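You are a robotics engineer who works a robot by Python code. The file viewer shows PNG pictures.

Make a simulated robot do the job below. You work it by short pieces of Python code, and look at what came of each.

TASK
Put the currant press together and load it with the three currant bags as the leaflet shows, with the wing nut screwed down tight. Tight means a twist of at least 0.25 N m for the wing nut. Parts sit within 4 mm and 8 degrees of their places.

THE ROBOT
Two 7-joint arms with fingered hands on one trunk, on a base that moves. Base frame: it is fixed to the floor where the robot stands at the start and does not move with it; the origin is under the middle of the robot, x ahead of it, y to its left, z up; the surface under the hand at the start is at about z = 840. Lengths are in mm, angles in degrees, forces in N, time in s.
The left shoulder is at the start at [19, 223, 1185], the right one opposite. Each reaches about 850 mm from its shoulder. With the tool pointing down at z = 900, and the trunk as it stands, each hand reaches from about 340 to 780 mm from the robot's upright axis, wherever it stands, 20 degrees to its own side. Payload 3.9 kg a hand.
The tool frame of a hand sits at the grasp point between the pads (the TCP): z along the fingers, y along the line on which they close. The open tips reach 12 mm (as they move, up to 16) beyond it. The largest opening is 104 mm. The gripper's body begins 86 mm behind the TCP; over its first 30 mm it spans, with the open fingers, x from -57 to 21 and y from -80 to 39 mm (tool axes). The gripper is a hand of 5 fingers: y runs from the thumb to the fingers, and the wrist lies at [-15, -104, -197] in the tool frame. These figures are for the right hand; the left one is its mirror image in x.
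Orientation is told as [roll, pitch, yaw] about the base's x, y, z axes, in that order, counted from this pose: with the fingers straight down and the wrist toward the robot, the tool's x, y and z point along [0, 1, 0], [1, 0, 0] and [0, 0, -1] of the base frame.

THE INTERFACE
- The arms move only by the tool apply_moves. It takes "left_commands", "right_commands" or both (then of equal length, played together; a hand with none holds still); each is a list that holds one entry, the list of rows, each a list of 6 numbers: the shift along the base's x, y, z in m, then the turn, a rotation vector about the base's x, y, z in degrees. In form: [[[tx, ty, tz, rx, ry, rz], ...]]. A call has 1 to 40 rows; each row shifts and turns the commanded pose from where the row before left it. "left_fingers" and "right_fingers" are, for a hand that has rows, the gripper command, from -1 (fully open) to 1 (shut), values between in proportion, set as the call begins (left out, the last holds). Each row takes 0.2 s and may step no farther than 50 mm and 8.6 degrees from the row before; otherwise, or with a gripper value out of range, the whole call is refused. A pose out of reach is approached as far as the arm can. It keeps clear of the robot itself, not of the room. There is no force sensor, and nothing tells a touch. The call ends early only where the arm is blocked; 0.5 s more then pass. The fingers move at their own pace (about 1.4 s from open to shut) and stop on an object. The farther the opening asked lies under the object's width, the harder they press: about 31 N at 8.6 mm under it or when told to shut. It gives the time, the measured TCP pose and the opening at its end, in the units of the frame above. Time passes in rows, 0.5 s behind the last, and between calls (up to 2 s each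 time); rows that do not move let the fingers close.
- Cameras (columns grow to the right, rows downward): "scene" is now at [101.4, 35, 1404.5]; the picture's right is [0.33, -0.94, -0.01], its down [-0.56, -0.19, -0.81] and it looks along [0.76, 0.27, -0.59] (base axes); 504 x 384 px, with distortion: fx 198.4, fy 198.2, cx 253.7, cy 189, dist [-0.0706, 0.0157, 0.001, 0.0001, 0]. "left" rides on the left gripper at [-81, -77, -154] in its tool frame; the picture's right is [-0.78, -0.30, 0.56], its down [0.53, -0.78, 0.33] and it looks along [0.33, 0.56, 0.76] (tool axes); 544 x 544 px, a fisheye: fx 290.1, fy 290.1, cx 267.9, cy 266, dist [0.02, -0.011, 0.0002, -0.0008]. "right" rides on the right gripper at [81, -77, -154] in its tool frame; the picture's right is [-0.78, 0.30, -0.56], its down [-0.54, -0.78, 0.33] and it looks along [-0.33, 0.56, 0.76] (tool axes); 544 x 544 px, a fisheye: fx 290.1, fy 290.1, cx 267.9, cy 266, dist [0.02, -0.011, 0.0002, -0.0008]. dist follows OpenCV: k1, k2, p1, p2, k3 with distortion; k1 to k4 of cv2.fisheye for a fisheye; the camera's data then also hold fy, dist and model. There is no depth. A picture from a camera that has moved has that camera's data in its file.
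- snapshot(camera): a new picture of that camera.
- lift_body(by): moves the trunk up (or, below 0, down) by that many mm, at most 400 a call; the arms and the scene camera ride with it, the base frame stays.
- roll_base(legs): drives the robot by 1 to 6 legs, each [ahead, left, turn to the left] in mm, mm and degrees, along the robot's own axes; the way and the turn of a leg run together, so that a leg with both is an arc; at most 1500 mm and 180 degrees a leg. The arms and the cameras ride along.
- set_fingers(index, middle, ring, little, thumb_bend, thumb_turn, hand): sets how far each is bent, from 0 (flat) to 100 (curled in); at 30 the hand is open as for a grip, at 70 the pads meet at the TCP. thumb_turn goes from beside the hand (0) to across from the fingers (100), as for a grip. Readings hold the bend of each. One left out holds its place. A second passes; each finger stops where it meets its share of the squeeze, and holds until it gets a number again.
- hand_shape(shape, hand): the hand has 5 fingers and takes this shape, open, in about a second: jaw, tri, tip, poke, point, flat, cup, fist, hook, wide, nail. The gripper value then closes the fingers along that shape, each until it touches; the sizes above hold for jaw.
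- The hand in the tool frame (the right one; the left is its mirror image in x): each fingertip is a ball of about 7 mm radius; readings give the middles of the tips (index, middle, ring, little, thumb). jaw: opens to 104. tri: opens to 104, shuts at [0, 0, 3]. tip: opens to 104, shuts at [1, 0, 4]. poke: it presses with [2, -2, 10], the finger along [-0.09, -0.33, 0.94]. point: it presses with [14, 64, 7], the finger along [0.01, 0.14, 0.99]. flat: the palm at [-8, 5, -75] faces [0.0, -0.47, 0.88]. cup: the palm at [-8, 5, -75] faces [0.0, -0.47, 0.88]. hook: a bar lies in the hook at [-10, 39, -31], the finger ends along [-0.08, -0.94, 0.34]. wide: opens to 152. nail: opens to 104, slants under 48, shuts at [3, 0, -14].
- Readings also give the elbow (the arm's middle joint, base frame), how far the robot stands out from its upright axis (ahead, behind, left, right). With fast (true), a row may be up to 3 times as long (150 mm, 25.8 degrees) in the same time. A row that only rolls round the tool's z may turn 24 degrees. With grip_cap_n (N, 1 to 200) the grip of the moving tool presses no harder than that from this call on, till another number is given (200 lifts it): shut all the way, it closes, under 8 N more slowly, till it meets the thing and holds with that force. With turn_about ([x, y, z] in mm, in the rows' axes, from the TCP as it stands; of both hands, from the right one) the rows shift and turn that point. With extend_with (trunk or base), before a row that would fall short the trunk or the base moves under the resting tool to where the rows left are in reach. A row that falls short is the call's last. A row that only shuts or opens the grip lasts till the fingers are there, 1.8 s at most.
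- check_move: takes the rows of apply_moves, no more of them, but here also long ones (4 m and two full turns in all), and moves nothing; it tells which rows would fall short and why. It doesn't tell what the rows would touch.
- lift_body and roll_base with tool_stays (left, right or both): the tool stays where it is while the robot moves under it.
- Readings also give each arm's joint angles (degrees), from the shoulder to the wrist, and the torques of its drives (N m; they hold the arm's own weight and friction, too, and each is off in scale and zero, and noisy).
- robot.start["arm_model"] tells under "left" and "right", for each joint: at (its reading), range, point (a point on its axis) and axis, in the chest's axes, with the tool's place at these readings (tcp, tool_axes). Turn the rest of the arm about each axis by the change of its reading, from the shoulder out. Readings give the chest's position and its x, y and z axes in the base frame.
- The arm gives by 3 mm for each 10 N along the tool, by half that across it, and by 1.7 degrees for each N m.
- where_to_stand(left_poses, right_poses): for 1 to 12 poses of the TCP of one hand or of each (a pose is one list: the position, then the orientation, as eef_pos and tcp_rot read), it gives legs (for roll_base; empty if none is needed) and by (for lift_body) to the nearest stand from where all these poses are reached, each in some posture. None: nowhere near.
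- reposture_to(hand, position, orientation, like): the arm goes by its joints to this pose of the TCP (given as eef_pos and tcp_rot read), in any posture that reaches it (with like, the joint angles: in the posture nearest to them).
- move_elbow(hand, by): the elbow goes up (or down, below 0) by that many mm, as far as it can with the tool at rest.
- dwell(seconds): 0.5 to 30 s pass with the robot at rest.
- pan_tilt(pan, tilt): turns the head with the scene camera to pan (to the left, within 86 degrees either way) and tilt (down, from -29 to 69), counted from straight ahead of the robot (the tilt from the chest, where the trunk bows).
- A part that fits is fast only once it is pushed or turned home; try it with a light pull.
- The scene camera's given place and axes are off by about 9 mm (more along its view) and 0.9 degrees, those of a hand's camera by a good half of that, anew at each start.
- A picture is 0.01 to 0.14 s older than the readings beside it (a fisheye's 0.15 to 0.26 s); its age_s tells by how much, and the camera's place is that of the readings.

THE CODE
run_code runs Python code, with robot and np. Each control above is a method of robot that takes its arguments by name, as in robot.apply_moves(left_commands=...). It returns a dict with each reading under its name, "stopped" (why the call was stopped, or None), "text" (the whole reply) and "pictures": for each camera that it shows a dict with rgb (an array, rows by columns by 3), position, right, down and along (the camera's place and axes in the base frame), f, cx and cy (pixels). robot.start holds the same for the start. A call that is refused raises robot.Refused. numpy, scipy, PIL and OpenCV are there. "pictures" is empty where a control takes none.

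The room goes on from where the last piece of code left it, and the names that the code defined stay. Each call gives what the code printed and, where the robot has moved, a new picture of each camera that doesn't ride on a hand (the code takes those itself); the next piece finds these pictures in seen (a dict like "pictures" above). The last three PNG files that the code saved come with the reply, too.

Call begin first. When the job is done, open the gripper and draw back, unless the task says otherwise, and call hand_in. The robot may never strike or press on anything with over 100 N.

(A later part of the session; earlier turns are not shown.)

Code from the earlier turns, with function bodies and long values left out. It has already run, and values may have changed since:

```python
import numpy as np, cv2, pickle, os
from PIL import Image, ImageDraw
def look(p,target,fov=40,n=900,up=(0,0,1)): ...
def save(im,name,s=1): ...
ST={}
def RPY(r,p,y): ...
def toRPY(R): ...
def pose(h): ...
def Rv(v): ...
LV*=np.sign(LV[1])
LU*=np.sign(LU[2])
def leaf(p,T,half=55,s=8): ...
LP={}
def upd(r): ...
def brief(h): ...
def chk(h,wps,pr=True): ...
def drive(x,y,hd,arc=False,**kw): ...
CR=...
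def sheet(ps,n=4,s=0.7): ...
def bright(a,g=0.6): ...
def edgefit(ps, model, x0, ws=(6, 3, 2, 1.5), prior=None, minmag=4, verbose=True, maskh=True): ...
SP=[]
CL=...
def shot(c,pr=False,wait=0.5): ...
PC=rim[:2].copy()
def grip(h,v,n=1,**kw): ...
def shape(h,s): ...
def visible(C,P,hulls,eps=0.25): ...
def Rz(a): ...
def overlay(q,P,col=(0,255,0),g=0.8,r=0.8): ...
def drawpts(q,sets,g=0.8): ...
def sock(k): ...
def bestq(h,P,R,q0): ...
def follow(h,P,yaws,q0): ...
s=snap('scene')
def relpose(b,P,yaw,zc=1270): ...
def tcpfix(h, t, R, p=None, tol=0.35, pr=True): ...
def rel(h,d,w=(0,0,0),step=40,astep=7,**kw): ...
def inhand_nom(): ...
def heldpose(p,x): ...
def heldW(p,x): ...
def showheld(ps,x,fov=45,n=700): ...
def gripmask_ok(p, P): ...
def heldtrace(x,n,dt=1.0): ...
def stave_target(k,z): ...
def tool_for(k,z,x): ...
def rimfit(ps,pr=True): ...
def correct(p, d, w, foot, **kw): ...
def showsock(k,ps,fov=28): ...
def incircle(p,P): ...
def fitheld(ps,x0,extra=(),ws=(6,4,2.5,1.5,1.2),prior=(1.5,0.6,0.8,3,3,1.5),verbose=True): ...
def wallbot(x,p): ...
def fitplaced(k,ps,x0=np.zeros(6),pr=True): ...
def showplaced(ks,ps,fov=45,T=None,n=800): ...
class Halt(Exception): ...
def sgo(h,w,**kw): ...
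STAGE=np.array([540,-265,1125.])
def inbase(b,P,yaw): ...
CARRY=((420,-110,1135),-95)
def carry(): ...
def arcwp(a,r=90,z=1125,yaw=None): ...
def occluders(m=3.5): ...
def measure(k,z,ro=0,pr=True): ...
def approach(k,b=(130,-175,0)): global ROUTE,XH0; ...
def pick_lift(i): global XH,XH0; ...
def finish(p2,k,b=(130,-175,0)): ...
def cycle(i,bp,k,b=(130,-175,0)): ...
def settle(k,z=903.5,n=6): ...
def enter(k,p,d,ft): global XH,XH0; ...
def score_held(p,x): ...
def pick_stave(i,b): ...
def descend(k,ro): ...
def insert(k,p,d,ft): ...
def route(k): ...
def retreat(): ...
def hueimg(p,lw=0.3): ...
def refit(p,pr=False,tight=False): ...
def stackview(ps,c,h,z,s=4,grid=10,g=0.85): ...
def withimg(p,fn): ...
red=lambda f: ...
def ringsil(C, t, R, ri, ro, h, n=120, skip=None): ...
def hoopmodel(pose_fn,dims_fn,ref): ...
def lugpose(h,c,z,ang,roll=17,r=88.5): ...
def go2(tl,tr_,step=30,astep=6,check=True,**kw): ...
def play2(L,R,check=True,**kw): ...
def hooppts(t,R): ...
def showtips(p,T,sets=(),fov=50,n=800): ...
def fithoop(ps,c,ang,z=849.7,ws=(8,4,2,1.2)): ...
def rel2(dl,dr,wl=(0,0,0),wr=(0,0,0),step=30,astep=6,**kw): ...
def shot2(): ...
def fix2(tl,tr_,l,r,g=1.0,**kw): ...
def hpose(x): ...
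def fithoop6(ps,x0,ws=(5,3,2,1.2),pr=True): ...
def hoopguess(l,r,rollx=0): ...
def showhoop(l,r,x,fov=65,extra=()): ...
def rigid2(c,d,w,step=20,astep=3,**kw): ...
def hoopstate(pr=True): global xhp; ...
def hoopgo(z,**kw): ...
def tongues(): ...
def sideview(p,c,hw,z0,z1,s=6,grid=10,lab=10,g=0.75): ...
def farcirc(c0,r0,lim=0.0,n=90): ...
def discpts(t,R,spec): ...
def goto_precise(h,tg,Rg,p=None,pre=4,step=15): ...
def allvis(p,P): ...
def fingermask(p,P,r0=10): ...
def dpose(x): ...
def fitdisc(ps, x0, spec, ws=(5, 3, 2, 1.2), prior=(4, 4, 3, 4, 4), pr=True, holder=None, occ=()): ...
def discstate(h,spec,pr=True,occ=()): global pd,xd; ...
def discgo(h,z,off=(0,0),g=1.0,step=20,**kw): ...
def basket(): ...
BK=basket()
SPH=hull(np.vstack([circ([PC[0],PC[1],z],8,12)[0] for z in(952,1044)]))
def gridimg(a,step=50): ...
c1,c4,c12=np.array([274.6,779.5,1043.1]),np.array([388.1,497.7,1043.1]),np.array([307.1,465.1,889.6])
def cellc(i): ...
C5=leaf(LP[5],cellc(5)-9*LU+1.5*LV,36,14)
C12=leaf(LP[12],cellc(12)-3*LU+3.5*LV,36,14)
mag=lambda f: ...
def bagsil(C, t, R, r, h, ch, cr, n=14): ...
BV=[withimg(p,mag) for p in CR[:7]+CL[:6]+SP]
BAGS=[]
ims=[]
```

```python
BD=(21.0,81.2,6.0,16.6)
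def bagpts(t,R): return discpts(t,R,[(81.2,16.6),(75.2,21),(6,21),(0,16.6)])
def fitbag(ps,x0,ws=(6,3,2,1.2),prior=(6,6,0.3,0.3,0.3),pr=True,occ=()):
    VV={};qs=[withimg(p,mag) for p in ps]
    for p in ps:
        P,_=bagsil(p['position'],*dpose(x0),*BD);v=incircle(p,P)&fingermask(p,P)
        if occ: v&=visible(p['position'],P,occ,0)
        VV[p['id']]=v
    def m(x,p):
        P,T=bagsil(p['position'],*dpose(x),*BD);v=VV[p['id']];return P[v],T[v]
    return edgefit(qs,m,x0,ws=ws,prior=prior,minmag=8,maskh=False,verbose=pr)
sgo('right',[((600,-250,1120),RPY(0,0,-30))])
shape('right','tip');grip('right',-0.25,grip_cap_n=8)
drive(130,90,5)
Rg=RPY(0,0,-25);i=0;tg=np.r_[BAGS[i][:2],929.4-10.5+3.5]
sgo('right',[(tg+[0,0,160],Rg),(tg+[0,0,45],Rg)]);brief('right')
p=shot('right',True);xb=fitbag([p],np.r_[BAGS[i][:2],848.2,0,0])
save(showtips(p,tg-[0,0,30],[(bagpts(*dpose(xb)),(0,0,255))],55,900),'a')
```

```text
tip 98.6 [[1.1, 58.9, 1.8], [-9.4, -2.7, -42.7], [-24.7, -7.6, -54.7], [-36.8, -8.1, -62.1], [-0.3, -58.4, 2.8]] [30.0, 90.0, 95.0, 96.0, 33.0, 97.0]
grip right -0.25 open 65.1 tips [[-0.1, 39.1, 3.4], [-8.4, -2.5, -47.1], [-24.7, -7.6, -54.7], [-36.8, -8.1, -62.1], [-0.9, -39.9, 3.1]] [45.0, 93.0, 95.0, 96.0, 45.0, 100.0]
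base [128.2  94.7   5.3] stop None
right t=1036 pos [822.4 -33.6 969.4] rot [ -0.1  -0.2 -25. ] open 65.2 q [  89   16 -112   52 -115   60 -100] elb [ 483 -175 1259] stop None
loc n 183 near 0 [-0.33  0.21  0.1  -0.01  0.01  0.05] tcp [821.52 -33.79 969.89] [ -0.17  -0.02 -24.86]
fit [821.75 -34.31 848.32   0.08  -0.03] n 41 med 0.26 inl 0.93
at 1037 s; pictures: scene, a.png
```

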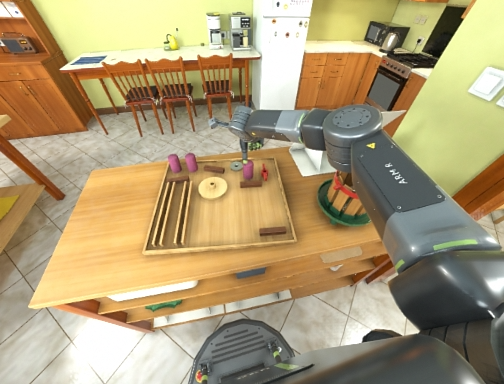

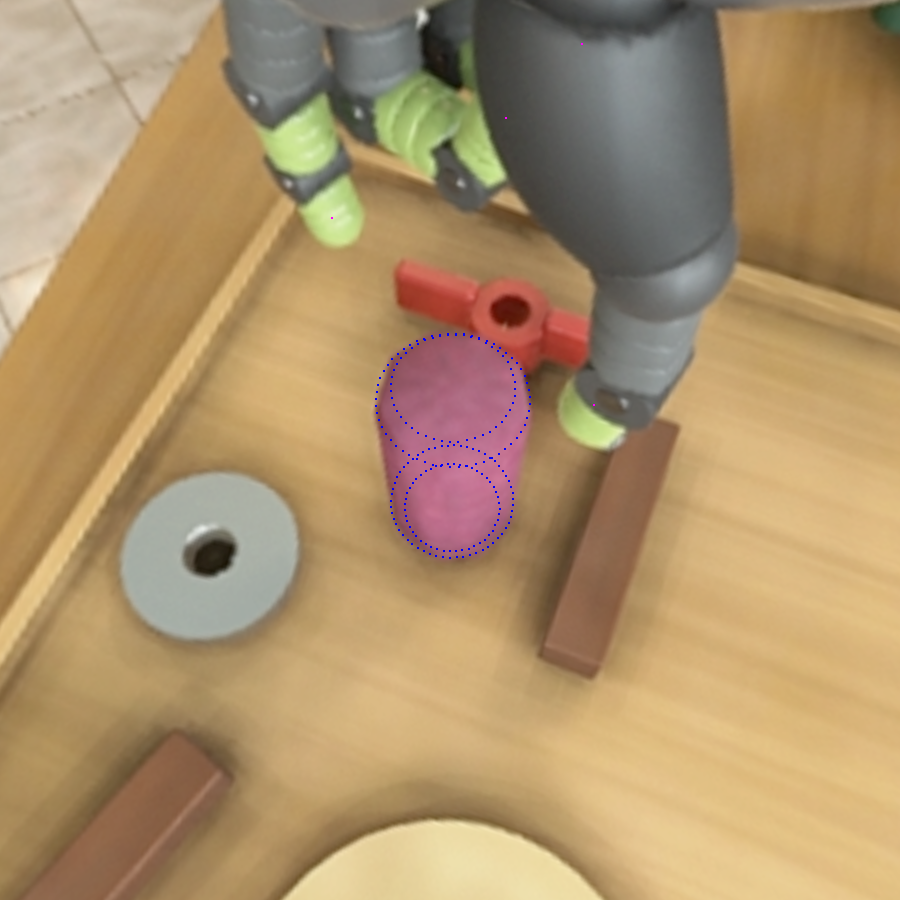

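```python
import inspect
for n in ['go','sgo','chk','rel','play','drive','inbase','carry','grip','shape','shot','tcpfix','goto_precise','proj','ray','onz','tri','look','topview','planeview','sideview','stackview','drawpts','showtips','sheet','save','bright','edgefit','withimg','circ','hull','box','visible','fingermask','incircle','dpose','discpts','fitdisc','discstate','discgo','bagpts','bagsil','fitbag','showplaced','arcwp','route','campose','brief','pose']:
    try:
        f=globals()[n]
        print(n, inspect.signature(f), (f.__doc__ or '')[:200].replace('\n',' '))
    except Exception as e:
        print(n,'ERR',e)
print(xb,tg,toRPY(Rg))
print(pose('right'))
```

```text
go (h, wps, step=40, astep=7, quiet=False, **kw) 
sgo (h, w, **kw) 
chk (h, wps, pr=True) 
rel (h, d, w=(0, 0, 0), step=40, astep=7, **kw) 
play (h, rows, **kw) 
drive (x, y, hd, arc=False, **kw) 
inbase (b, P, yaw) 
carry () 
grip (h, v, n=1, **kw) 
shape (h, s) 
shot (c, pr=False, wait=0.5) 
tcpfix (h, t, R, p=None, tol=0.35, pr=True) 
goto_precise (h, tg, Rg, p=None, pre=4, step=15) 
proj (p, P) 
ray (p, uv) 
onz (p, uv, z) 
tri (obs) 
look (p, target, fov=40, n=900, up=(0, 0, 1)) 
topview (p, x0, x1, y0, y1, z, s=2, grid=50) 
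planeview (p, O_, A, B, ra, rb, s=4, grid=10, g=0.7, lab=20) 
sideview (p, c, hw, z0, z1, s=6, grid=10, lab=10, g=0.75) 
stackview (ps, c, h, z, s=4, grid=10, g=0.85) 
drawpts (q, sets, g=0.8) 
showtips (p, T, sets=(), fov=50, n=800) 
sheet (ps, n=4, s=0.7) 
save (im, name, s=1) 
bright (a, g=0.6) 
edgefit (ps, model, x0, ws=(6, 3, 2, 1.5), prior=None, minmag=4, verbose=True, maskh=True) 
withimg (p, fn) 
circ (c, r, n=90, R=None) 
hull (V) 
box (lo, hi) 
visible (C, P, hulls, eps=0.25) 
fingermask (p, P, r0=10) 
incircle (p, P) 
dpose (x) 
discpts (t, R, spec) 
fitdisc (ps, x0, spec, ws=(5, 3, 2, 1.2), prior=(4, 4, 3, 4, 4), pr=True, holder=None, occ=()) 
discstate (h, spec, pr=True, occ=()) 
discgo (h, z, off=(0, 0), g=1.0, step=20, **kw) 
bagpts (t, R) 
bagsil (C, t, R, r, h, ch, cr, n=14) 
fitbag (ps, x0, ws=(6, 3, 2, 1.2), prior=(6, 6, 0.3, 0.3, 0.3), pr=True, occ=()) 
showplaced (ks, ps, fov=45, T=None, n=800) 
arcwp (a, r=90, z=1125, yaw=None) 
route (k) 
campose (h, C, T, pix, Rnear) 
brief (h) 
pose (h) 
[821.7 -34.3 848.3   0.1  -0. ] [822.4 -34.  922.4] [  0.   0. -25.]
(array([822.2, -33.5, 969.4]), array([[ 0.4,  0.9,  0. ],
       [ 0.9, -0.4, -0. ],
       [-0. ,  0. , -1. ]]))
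at 1037 s; pictures: none, as the robot has not moved
```

```python
import dis
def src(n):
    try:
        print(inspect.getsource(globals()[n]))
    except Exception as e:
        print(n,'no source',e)
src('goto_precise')
print(ST.keys())
print({k:(v if not isinstance(v,dict) else list(v.keys())) for k,v in p.items() if k!='rgb'})
save(showtips(p,np.array([822.4,-34,929.4]),fov=60),'a')
```

```text
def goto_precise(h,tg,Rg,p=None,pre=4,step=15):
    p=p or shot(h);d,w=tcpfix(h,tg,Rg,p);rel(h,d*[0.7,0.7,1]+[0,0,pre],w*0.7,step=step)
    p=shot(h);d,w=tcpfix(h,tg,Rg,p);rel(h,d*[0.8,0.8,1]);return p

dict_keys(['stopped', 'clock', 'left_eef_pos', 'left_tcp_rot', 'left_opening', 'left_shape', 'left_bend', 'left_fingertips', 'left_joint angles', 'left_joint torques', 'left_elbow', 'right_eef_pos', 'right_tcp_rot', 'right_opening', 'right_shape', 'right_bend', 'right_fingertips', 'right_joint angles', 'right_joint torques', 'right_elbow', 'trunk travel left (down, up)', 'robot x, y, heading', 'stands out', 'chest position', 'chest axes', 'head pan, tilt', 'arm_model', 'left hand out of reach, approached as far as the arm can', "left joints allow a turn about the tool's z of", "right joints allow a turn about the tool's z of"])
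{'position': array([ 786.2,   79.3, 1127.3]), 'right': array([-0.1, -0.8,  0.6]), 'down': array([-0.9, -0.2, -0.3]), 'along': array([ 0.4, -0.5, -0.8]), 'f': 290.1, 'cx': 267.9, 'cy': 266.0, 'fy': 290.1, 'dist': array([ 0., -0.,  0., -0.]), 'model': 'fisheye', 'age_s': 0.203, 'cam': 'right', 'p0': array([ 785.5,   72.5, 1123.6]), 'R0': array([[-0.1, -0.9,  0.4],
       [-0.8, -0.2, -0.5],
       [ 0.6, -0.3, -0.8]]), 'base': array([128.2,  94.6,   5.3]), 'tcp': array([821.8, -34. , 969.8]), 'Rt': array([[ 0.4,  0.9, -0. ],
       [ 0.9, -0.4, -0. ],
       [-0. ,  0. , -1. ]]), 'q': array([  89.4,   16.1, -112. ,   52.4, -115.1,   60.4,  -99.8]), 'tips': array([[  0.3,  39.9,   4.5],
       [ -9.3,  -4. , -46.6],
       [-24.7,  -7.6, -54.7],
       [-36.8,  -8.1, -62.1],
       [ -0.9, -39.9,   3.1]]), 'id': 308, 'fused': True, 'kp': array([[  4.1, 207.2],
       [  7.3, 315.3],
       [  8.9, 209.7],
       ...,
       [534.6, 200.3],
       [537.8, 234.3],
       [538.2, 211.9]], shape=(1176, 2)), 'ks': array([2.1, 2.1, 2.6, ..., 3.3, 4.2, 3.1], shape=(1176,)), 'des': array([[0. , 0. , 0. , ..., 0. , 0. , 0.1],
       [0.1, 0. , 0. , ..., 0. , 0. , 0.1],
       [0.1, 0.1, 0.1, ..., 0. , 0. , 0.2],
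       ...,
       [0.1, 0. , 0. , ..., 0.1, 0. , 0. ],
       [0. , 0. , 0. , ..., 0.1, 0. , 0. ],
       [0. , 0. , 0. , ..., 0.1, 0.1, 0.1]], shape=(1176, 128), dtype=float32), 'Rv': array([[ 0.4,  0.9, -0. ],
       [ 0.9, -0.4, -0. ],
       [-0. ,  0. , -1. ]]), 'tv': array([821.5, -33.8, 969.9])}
at 1037 s; pictures: a.png
```

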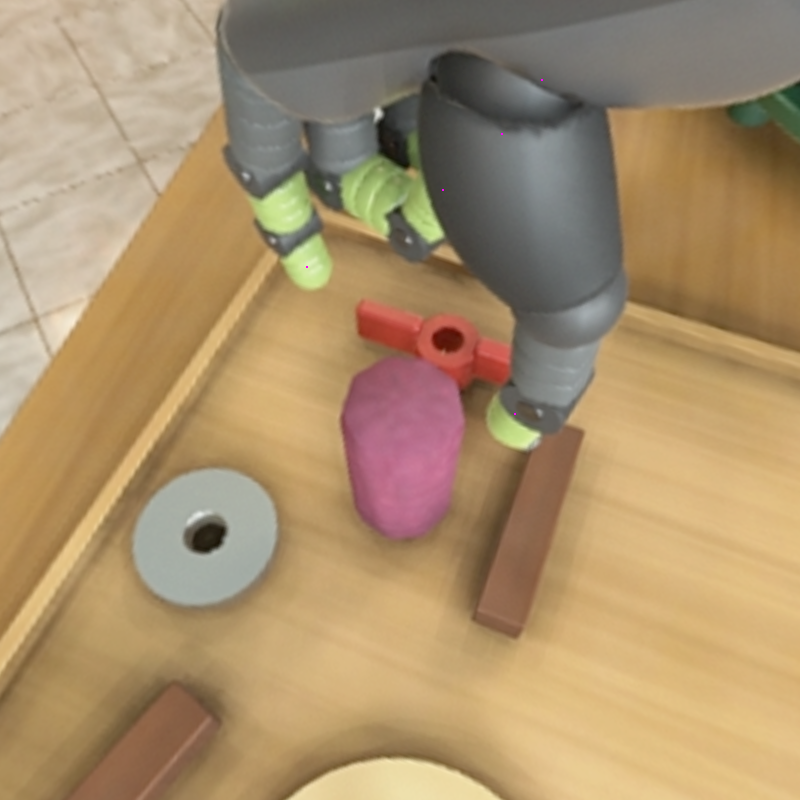

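```python
goto_precise('right',tg,Rg)
p0=shot('right');print(p0['tv'],toRPY(p0['Rv']))
xb=fitbag([p0],xb,prior=(3,3,0.3,0.3,0.3))
grip('right',1,grip_cap_n=8)
p1=shot('right');print(p1['tv'],toRPY(p1['Rv']))
xb1=fitbag([p1],xb,prior=(3,3,0.3,2,2))
rel('right',[0,0,15],step=8)
p2=shot('right');print(p2['tv'],toRPY(p2['Rv']),p2['tips'][[0,4]])
xb2=fitbag([p2],xb1+np.r_[p2['tv']-p1['tv'],0,0],prior=(3,3,2,2,2))
save(sheet([showtips(q,q['tv']-[0,0,25],[(bagpts(*dpose(x)),(0,255,0))],fov=45,n=600) for q,x in((p0,xb),(p1,xb1),(p2,xb2))],3,1) if False else Image.fromarray(np.hstack([np.array(showtips(q,q['tv']-[0,0,25],[(bagpts(*dpose(x)),(0,255,0))],fov=45,n=600)) for q,x in((p0,xb),(p1,xb1),(p2,xb2))])),'a')
```

```text
fix [  0.82  -0.16 -47.44] [ 0.15 -0.07 -0.14]
fix [ 0.1  -0.09 -4.29] [ 0.15 -0.06 -0.15]
[822.3 -32.8 922. ] [ -0.2   0.  -24.9]
fit [822.2  -33.71 848.4    0.11   0.03] n 35 med 0.26 inl 0.89
grip right 1 open 35.3 tips [[1.0, 22.3, 4.0], [-9.3, -4.0, -52.5], [-25.0, -7.7, -60.0], [-35.9, -7.3, -66.0], [-0.5, -26.9, 3.8]] [57.0, 96.0, 98.0, 99.0, 56.0, 100.0]
[822.8 -32.8 922.1] [ -0.2  -0.  -24.9]
fit [821.94 -33.82 848.38   0.12  -0.47] n 31 med 0.18 inl 0.94
[823.7 -33.7 936.6] [ -0.2   0.  -24.9] [[  1.   22.3   4. ]
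 [ -0.5 -26.9   3.8]]
fit [822.64 -34.28 863.06   0.65  -0.25] n 32 med 0.15 inl 0.94
at 1044 s; pictures: scene, a.png
```

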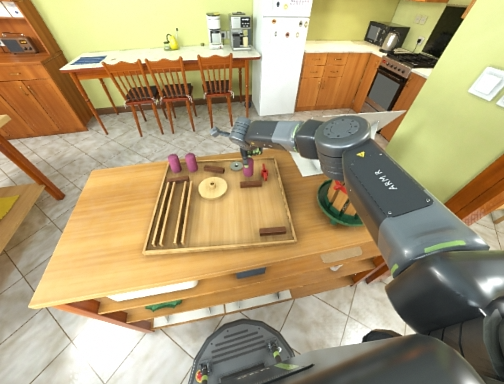

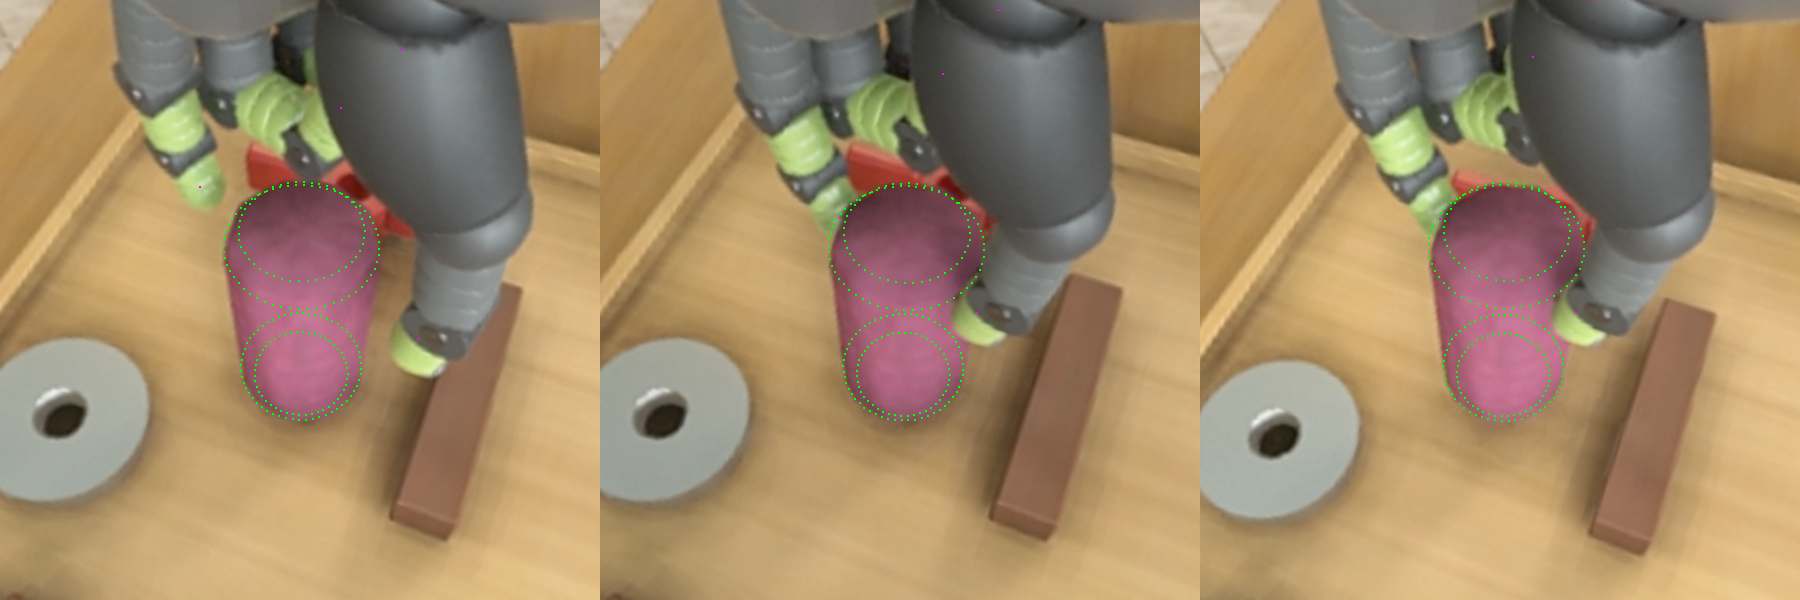

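```python
def bagstate(h,pr=True,occ=(),prior=(2,2,1,2,2),wait=0.5):
    global xg,pg
    p=shot(h,wait=wait);Dm=p['Rv']@pg['Rv'].T;t,R=dpose(xg);t=p['tv']+Dm@(t-pg['tv']);R=Dm@R
    n=R[:,2];x0=np.r_[t,np.degrees(-n[1]),np.degrees(n[0])]
    x=fitbag([p],x0,ws=(4,3,2,1.2),prior=prior,pr=pr,occ=occ);xg=x;pg=p
    t,R=dpose(x);mid=t+R[:,2]*40.6
    with np.printoptions(precision=2):print('   bag bottom',t,'tilt',x[3:],'in tool',(t-p['tv'])@p['Rv'],'r,th',np.hypot(*(mid[:2]-PC)).round(1),(np.degrees(np.arctan2(*(mid[:2]-PC)[::-1]))%360).round(1))
    return p
xg=xb2;pg=p2
p=bagstate('right',wait=3)
rel('right',[0,0,60],step=20)
p=bagstate('right')
print(CARRY,STAGE)
```

```text
fit [822.52 -34.44 862.78   0.87   0.04] n 31 med 0.24 inl 0.94
   bag bottom [822.52 -34.44 862.78] tilt [0.87 0.04] in tool [-1.   -0.67 73.86] r,th 403.8 57.6
fit [822.49 -34.67 922.3    0.75  -0.2 ] n 35 med 0.3 inl 0.97
   bag bottom [822.49 -34.67 922.3 ] tilt [ 0.75 -0.2 ] in tool [-0.96 -0.65 73.76] r,th 403.5 57.6
((420, -110, 1135), -95) [ 540. -265. 1125.]
at 1048 s; pictures: scene
```

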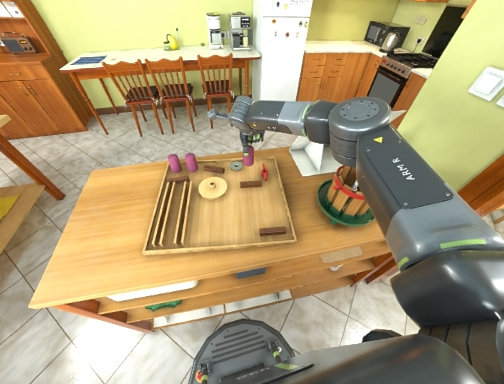

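```python
b=ST['robot x, y, heading']
w=[(np.array([750,-30,1100.]),RPY(0,0,-25)),inbase(b,(450,-30,1145),-10)]
sgo('right',w,step=25,astep=4)
drive(130,-300,0)
def bagpos(th,r=36): return PC+r*Rz(th)[:2,0]
th=310.4
w=[(np.r_[bagpos(th),1140],RPY(0,0,th+90-360))]
print(chk('right',w+[(np.r_[bagpos(th),975],RPY(0,0,th+90-360))]))
p=bagstate('right')
save(showtips(p,p['tv']-[0,0,45],[(bagpts(*dpose(xg)),(0,255,0))],fov=70),'a')
```

```text
base [ 128.7 -300.2   -1. ] stop None
True
fit [ 574.51 -332.33 1071.13    0.19    0.37] n 32 med 0.18 inl 0.88
   bag bottom [ 574.51 -332.33 1071.13] tilt [0.19 0.37] in tool [-0.5  -2.17 73.4 ] r,th 53.6 125.8
at 1056 s; pictures: scene, a.png
```

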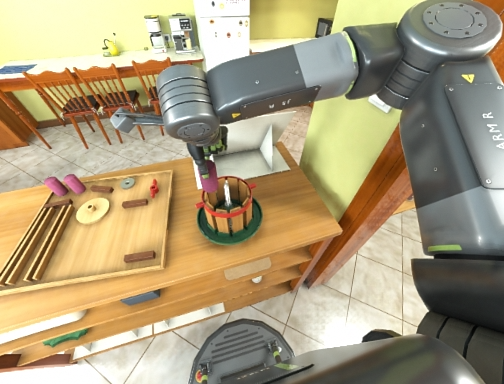

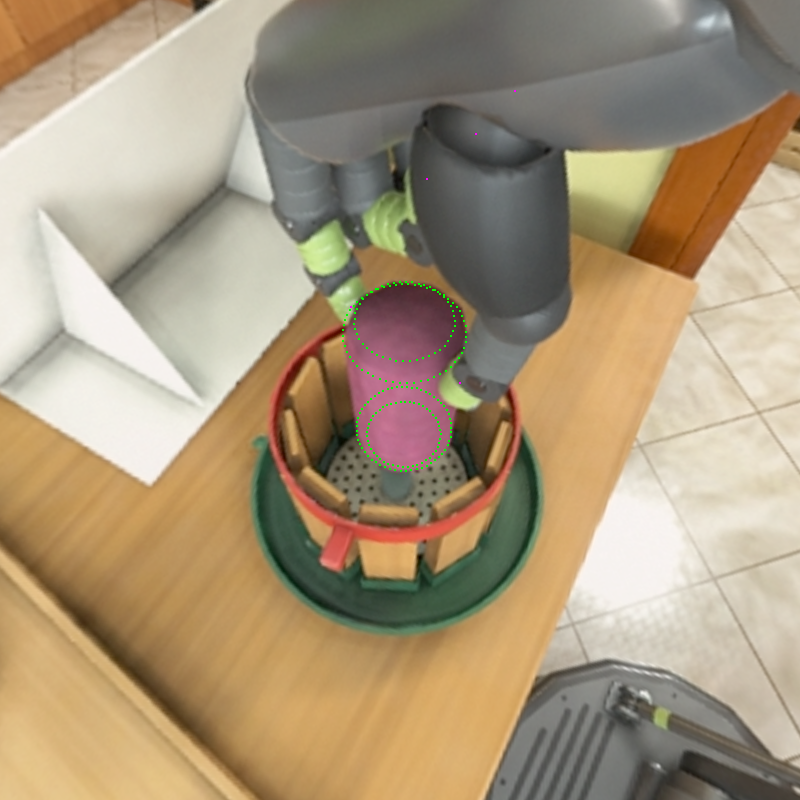

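```python
def baggo(h,th,z,r=35.5,g=1.0,step=15,tilt=True,**kw):
    t,R=dpose(xg);w=-np.r_[xg[3:5],0]*g*tilt;d=np.r_[(bagpos(th,r)-t[:2])*g,z-t[2]];D=Rv(w)
    rel(h,t+d+D@(pg['tv']-t)-pg['tv'],w,step=step,**kw)
sgo('right',w,step=20,astep=5)
print(type(SPH),type(BK),len(BK))
OCB=list(BK)+([SPH] if isinstance(SPH,np.ndarray) else list(SPH))
p=bagstate('right')
baggo('right',th,1030)
p=bagstate('right',occ=OCB)
baggo('right',th,1000)
p=bagstate('right',occ=OCB)
save(showtips(p,p['tv']-[0,0,45],[(bagpts(*dpose(xg)),(0,255,0))],fov=60),'a')
```

```text
<class 'numpy.ndarray'> <class 'list'> 10
fit [ 627.11 -405.01 1063.88    0.      0.49] n 33 med 0.2 inl 0.91
   bag bottom [ 627.11 -405.01 1063.88] tilt [0.   0.49] in tool [-0.54 -2.06 73.11] r,th 36.1 306.2
fit [ 628.5  -402.79 1032.25   -0.04    0.72] n 33 med 0.32 inl 0.91
   bag bottom [ 628.5  -402.79 1032.25] tilt [-0.04  0.72] in tool [-0.44 -2.08 73.  ] r,th 35.3 310.5
fit [ 628.82 -404.13  998.47   -0.03   -0.61] n 31 med 0.17 inl 0.9
   bag bottom [ 628.82 -404.13  998.47] tilt [-0.03 -0.61] in tool [-0.16 -2.46 72.75] r,th 35.9 308.3
at 1063 s; pictures: scene, a.png
```

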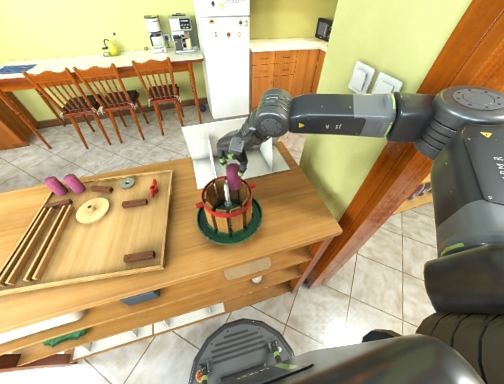

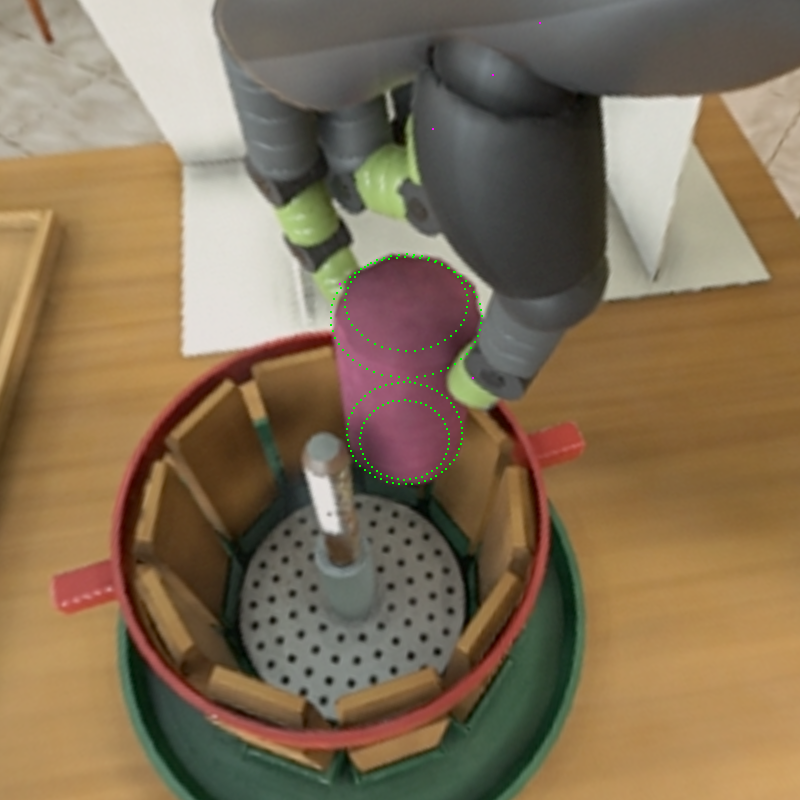

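```python
baggo('right',th,955,tilt=False)
p=bagstate('right',occ=OCB)
baggo('right',th,922,tilt=False,g=0.8,step=10)
p=bagstate('right',occ=OCB);print(p['tv'],toRPY(p['Rv']))
save(showtips(p,p['tv']-[0,0,25],[(bagpts(*dpose(xg)),(0,255,0))],fov=60),'a')
s=shot('scene',wait=0)
save(drawpts(look(s,np.r_[PC,1010],25,800),[]),'b')
```

```text
fit [ 629.02 -402.34  956.71   -0.42   -1.03] n 14 med 0.27 inl 0.86
   bag bottom [ 629.02 -402.34  956.71] tilt [-0.42 -1.03] in tool [-1.02 -2.19 72.7 ] r,th 34.3 310.3
fit [ 630.88 -402.95  920.53    0.24   -0.76] n 8 med 0.2 inl 0.75
   bag bottom [ 630.88 -402.95  920.53] tilt [ 0.24 -0.76] in tool [-1.66 -2.49 72.62] r,th 36.4 311.7
[ 630.1 -400.1  993.2] [-0.8 -1.  40.3]
Traceback (most recent call last):
  File "code119", line 6, in <module>
    s=shot('scene',wait=0)
  File "code39", line 31, in shot
    return localize(snap(c),pr)
  File "code39", line 15, in localize
    applycal(p);MX,MD,MI=MAP;k,d=feats(p);u=proj(p,MX)
    ~~~~~~~~^^^
  File "code19", line 25, in applycal
    c=CAL[p['cam']] if cal is None else cal
      ~~~^^^^^^^^^^
KeyError: 'scene'
at 1066 s; pictures: scene, a.png
```

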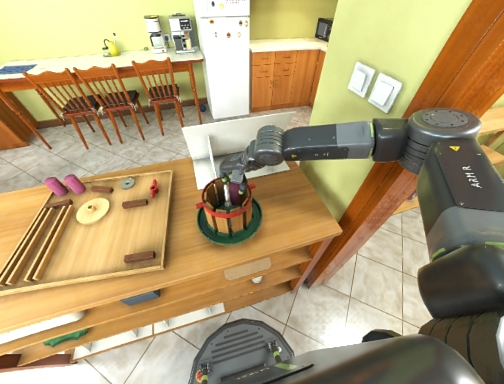

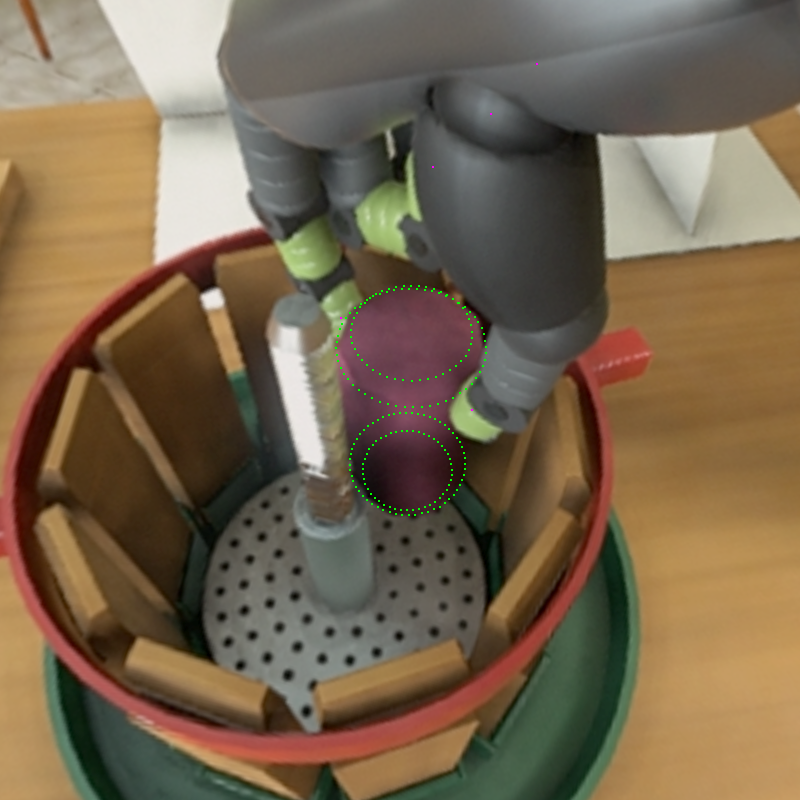

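```python
t=p['tv']+p['Rv']@np.array([-0.6,-2.2,72.8]);print(t, bagpos(th,35.5))
d=np.r_[bagpos(th,35.5)-t[:2],0]*0.8+[0,0,-13.5]
rel('right',d,step=5)
p=bagstate('right',occ=OCB);print(p['tv'],toRPY(p['Rv']),p['tips'])
t=p['tv']+p['Rv']@np.array([-0.6,-2.2,72.8]);print(t)
save(showtips(p,p['tv']-[0,0,25],[(bagpts(*dpose(xg)),(0,255,0))],fov=60),'a')
```

```text
[ 630.4 -402.   920.3] [ 629.1 -402.9]
fit [ 628.68 -402.21  908.44    1.33   -0.59] n 13 med 0.18 inl 1.0
   bag bottom [ 628.68 -402.21  908.44] tilt [ 1.33 -0.59] in tool [-0.09 -0.83 72.4 ] r,th 35.1 309.1
[ 627.6 -401.7  980.8] [-0.8 -1.  40.3] [[  0.7  23.6   4.4]
 [ -8.7  -1.4 -59. ]
 [-25.1  -3.5 -64.4]
 [-37.1  -5.7 -71.4]
 [  0.4 -27.3   3.5]]
[ 628.  -403.5  908. ]
at 1067 s; pictures: scene, a.png
```

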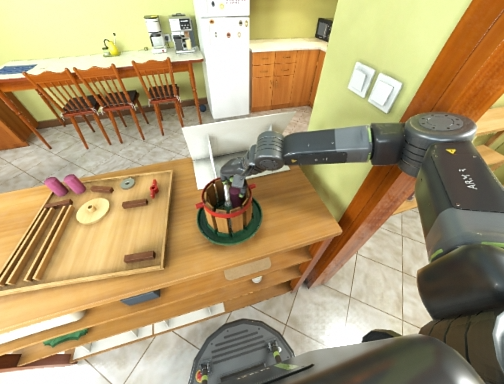

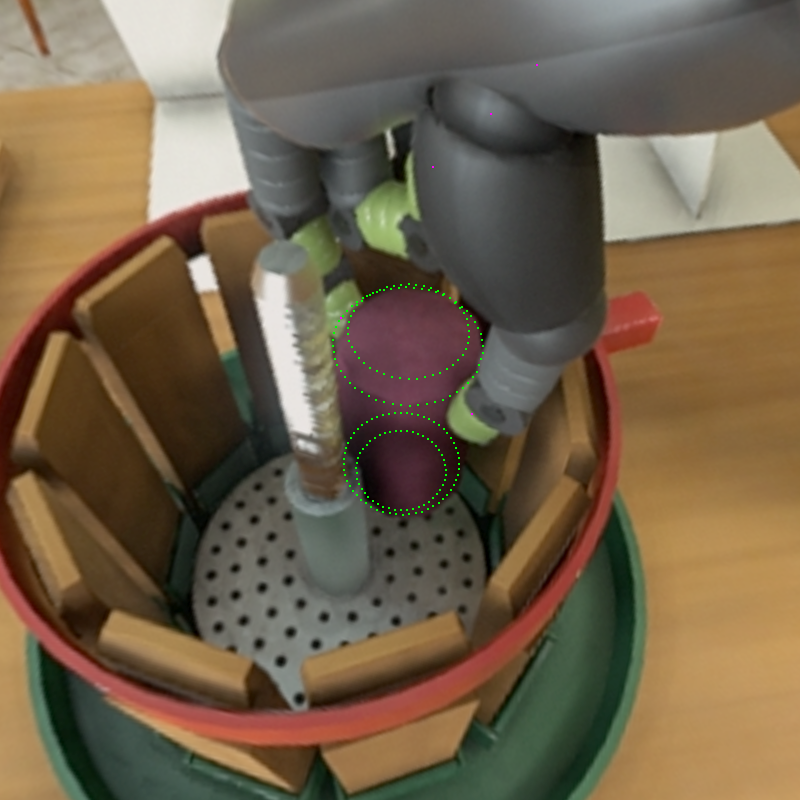

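```python
rel('right',[0.8,0,-3],step=3)
upd(robot.dwell(seconds=0.5))
grip('right',0.04)
p3=shot('right');print(p3['tv'],p3['tips'])
rel('right',[0,0,40],step=15)
p4=shot('right')
rel('right',[0,0,70],step=25)
p5=shot('right')
x=fitbag([p3,p4,p5],np.r_[bagpos(th,35.5),879.3,0,0],prior=(4,4,1,2,2),occ=OCB)
save(Image.fromarray(np.hstack([np.array(showtips(q,np.r_[bagpos(th),930],[(bagpts(*dpose(x)),(0,255,0))],fov=45,n=600)) for q in(p3,p4,p5)])),'a')
```

```text
grip right 0.04 open 49.7 tips [[0.8, 31.7, 4.0], [-8.5, -4.5, -48.2], [-25.6, -6.0, -57.7], [-37.0, -6.6, -63.8], [0.1, -32.6, 3.5]] [50.0, 93.0, 97.0, 97.0, 51.0, 100.0]
[ 630.  -400.8  977.7] [[  0.8  31.7   4. ]
 [ -9.1  -4.  -46.9]
 [-24.8  -7.2 -56.2]
 [-36.8  -7.8 -62.3]
 [  0.1 -32.6   3.5]]
fit [ 626.75 -403.28  880.11    0.37    0.84] n 18 med 0.43 inl 0.89
at 1074 s; pictures: scene, a.png
```

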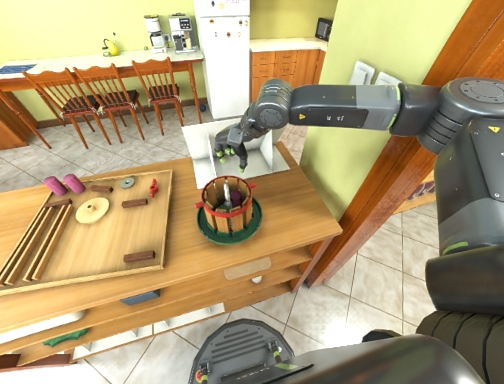

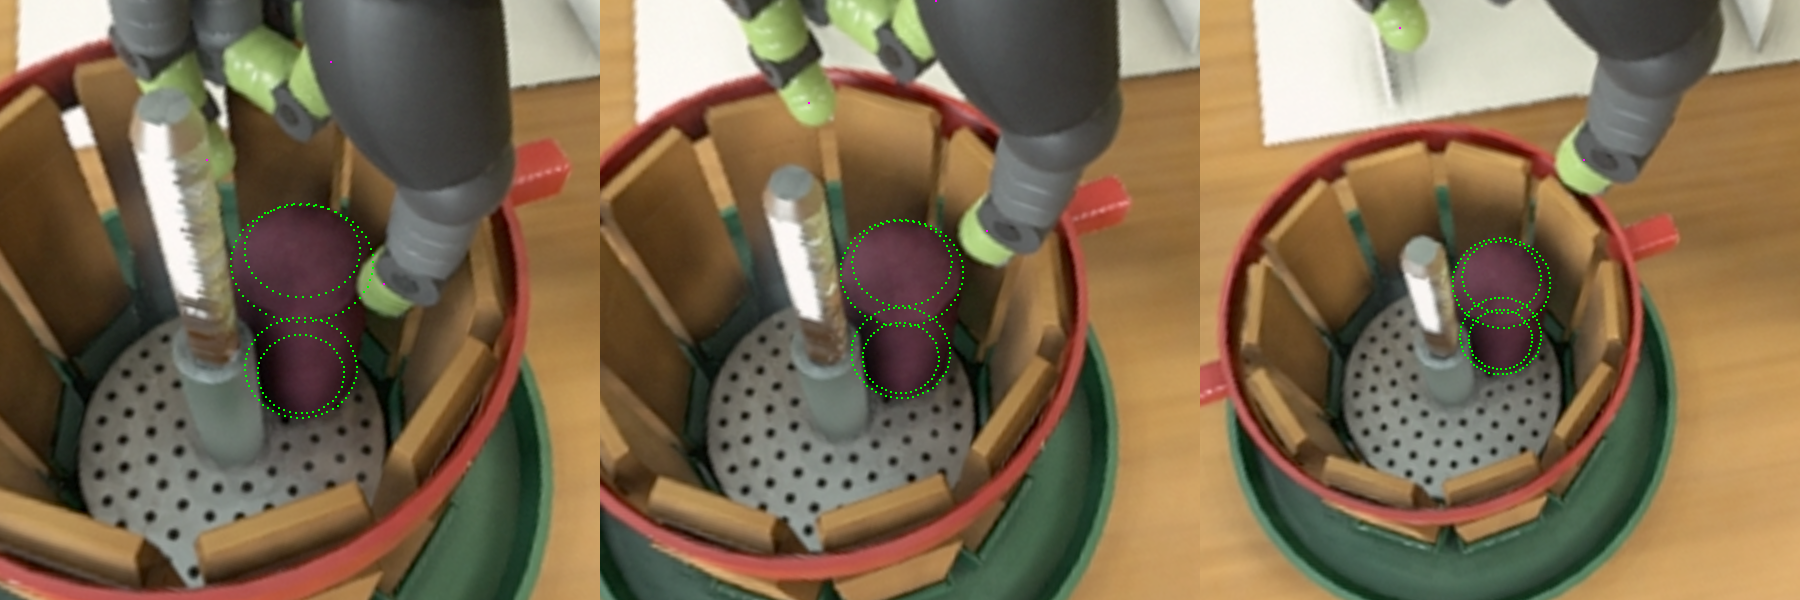

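```python
BAGFIT={0:x}
b=ST['robot x, y, heading']
sgo('right',[(np.r_[bagpos(th),1145],RPY(0,0,30)),inbase(b,(450,-60,1145),0)],step=30,astep=6)
drive(125,370,13)
yaw=8
Rg=RPY(0,0,yaw)
w=[(np.r_[BAGS[1][:2],1010],Rg)]
print(chk('right',w+[(np.r_[BAGS[1][:2],920],Rg)]))
print(ST['stands out'])
```

```text
base [123.  370.6  12.8] stop None
right hand would fall short: row 2 (row 2: joint 7 at its end (1 is at the shoulder); short by 56.0 mm and 0.0 degrees; the last pose is in reach with the trunk moved by -50.0 mm; with extend_with the robot looks for a place from which the rows are in reach)
False
[503.0, 311.0, 621.0, 439.0]
at 1081 s; pictures: scene
```

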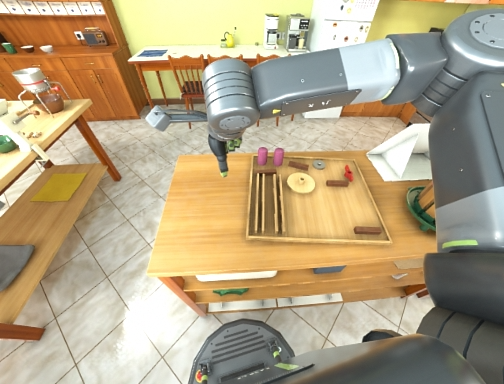

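```python
for yaw in(-45,-30,-15,0,15,30):
    Rg=RPY(0,0,yaw)
    print(yaw,chk('right',[(np.r_[BAGS[1][:2],1010],Rg),(np.r_[BAGS[1][:2],920],Rg)]))
print(ST['right_joint angles'],ST['chest position'],ST['trunk travel left (down, up)'])
```

```text
right hand would fall short: row 1, 2 (row 1: the arm is stretched; short by 20.0 mm and 3.0 degrees; the last pose is in reach with the trunk moved by -150.0 mm; with extend_with the robot looks for a place from which the rows are in reach)
-45 False
right hand would fall short: row 2 (row 2: the arm is stretched; short by 89.0 mm and 0.0 degrees; the last pose is in reach with the trunk moved by -100.0 mm; with extend_with the robot looks for a place from which the rows are in reach)
-30 False
right hand would fall short: row 2 (row 2: joint 4 at its end (1 is at the shoulder); short by 33.0 mm and 0.0 degrees; the last pose is in reach with the trunk moved by -50.0 mm; with extend_with the robot looks for a place from which the rows are in reach)
-15 False
right hand would fall short: row 2 (row 2: joint 7 at its end (1 is at the shoulder); short by 23.0 mm and 0.0 degrees; the last pose is in reach with the trunk moved by -50.0 mm; with extend_with the robot looks for a place from which the rows are in reach)
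0 False
right hand would fall short: row 1, 2 (row 1: joint 7 at its end (1 is at the shoulder); short by 21.0 mm and 0.0 degrees; the last pose is in reach with the trunk moved by -50.0 mm; with extend_with the robot looks for a place from which the rows are in reach)
15 False
right hand would fall short: row 1, 2 (row 1: joint 7 at its end (1 is at the shoulder); short by 80.0 mm and 4.0 degrees; the last pose is in reach with the trunk moved by -100.0 mm; with extend_with the robot looks for a place from which the rows are in reach)
30 False
[115.2, 30.6, -104.0, 115.4, -108.4, 76.8, -91.6] [  93.5  365.4 1264.6] [-380.0, 12.0]
at 1081 s; pictures: scene
```

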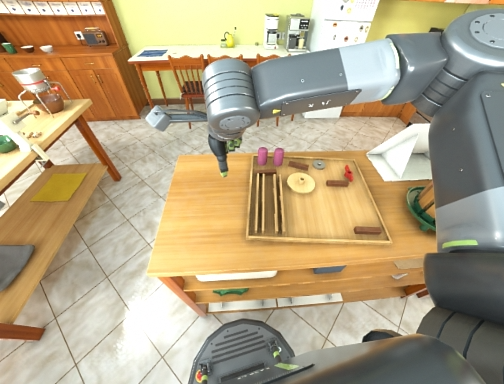

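```python
r=upd(robot.lift_body(by=-70));print(r['stopped'],ST['chest position'],ST['stands out'],pose('right')[0],pose('left')[0])
for yaw in(-5,-10,0,5):
    Rg=RPY(0,0,yaw)
    ok=chk('right',[(np.r_[BAGS[1][:2],1010],Rg),(np.r_[BAGS[1][:2],915],Rg)]);print(yaw,ok)
    if ok:break
if ok:
    grip('right',-0.25)
    sgo('right',[(np.r_[BAGS[1][:2]-[60,0],1050],Rg),(np.r_[BAGS[1][:2],975],Rg)],step=30)
    p=shot('right',pr=True)
    xb=fitbag([p],np.r_[BAGS[1][:2],848.2,0,0])
    xb2_=fitbag([p],np.r_[BAGS[2][:2],848.2,0,0])
    save(showtips(p,np.r_[BAGS[1][:2],900],[(bagpts(*dpose(xb)),(0,255,0)),(bagpts(*dpose(xb2_)),(0,255,0))],fov=70),'a')
```

```text
None [  99.9  368.7 1196.1] [502.0, 362.0, 610.0, 439.0] [ 573.6  407.7 1076.5] [ 295.   857.  1211.5]
-5 True
grip right -0.25 open 64.0 tips [[0.3, 38.5, 3.9], [-9.1, -4.0, -46.9], [-25.2, -7.3, -55.8], [-36.8, -7.8, -62.3], [-0.3, -39.8, 3.7]] [45.0, 93.0, 95.0, 96.0, 46.0, 100.0]
loc n 207 near 0 [-0.14 -0.12  0.12  0.   -0.04 -0.01] tcp [904.21 203.59 973.32] [-0.2  -0.1  -4.83]
fit [905.95 201.55 848.35   0.06   0.11] n 44 med 0.35 inl 0.84
fit [912.12 273.5  848.27   0.07  -0.15] n 46 med 0.28 inl 0.91
at 1089 s; pictures: scene, a.png
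```

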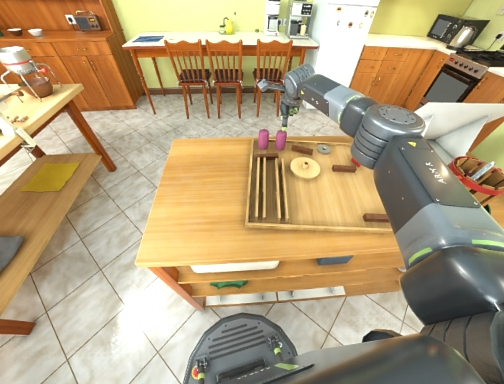

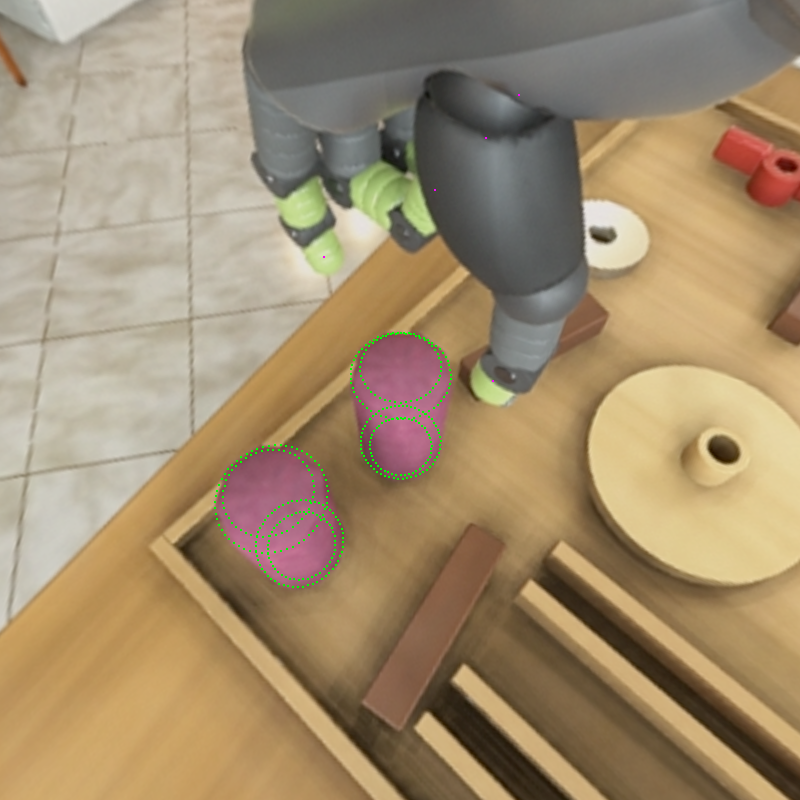

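```python
def pickbag(h,xb,Rg,p):
    global xg,pg
    tg=np.r_[xb[:2],922.6]+Rg@np.array([0,0.5,0])
    goto_precise(h,tg,Rg,p)
    p0=shot(h);print(p0['tv'],toRPY(p0['Rv']))
    xb=fitbag([p0],xb,prior=(3,3,0.3,0.3,0.3))
    e=(np.r_[xb[:2],922.6]-p0['tv']);print('err',e)
    if np.abs(e).max()>1.3: rel(h,e*0.8)
    grip(h,1,grip_cap_n=8)
    p1=shot(h);xg=fitbag([p1],xb,prior=(3,3,0.3,2,2));pg=p1
    rel(h,[0,0,15],step=8)
    p2=bagstate(h,prior=(2,2,4,2,2))
    save(Image.fromarray(np.hstack([np.array(showtips(q,q['tv']-[0,0,25],[(bagpts(*dpose(x)),(0,255,0))],fov=45,n=600)) for q,x in((p0,xb),(p2,xg))])),'a')
    return p2
p=pickbag('right',xb,Rg,p)
```

```text
fix [  2.24  -2.09 -50.72] [ 0.21  0.08 -0.17]
fix [ 0.36  1.07 -2.96] [ 0.25 -0.    0.3 ]
[906.4 201.5 923.3] [-0.2 -0.  -5.3]
fit [906.58 201.23 848.42  -0.04   0.19] n 38 med 0.19 inl 0.84
err [ 0.2 -0.3 -0.7]
grip right 1 open 36.9 tips [[0.7, 23.4, 4.5], [-9.6, -4.0, -51.1], [-25.3, -6.8, -58.4], [-36.5, -8.0, -66.4], [-0.2, -28.0, 3.2]] [57.0, 96.0, 98.0, 99.0, 55.0, 100.0]
fit [906.44 201.47 848.44   0.24   0.3 ] n 36 med 0.21 inl 0.92
fit [906.89 200.49 863.79  -0.31   0.02] n 35 med 0.15 inl 0.86
   bag bottom [906.89 200.49 863.79] tilt [-0.31  0.02] in tool [-0.33  0.37 75.1 ] r,th 650.4 62.5
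at 1096 s; pictures: scene, a.png
```

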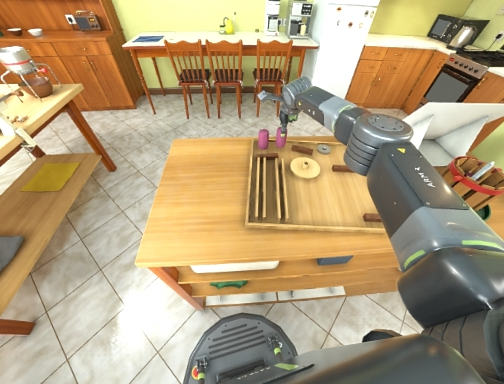

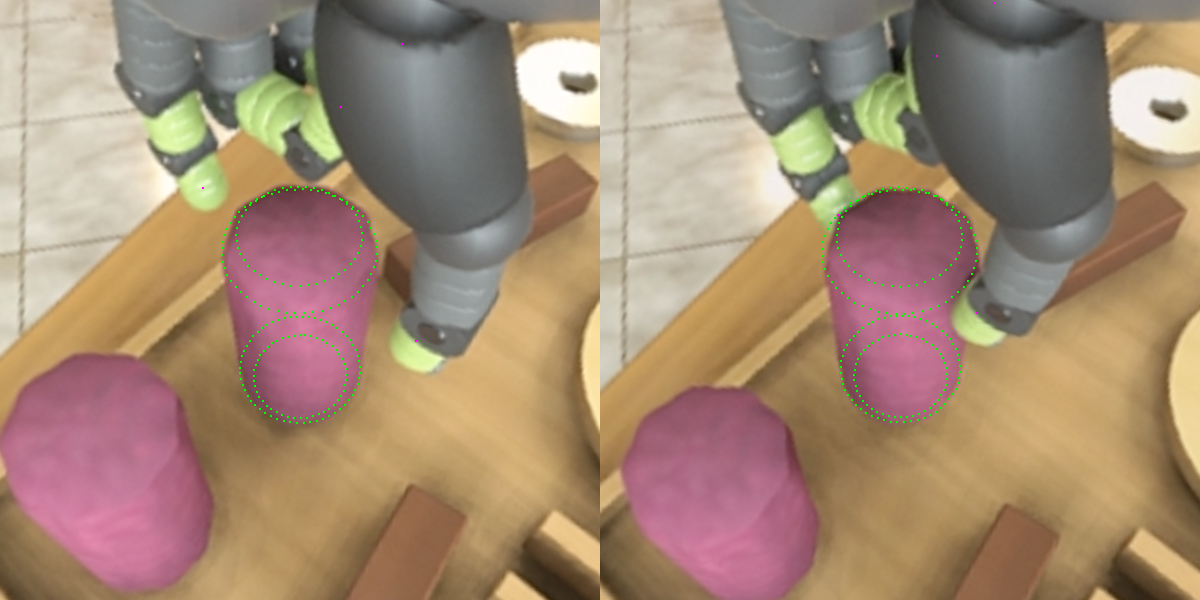

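```python
rel('right',[0,0,60],step=20)
b=ST['robot x, y, heading']
sgo('right',[(np.array([820,200,1050.]),RPY(0,0,-10)),inbase(b,(450,-100,1070),-45)],step=25,astep=4)
r=upd(robot.lift_body(by=70));print(r['stopped'],ST['chest position'],pose('right')[0])
sgo('right',[inbase(b,(420,-110,1135),-95)],step=25,astep=5)
drive(135,-150,0)
th=70.4
w=[(STAGE,RPY(0,0,-95)),arcwp(150,95,yaw=-134),arcwp(150,90,yaw=-170),arcwp(110,75,yaw=-199.6),(np.r_[bagpos(th),1110],RPY(0,0,-199.6))]
print(chk('right',w+[(np.r_[bagpos(th),975],RPY(0,0,-199.6))]))
p=bagstate('right')
```

```text
None [  93.1  366.8 1265.9] [ 585.9  373.6 1139.1]
base [ 139.  -160.8   -0.1] stop None
True
fit [ 555.7  -274.79 1059.72   -1.42    0.74] n 33 med 0.22 inl 0.88
   bag bottom [ 555.7  -274.79 1059.72] tilt [-1.42  0.74] in tool [-0.59  1.5  75.24] r,th 113.7 116.0
at 1110 s; pictures: scene
```

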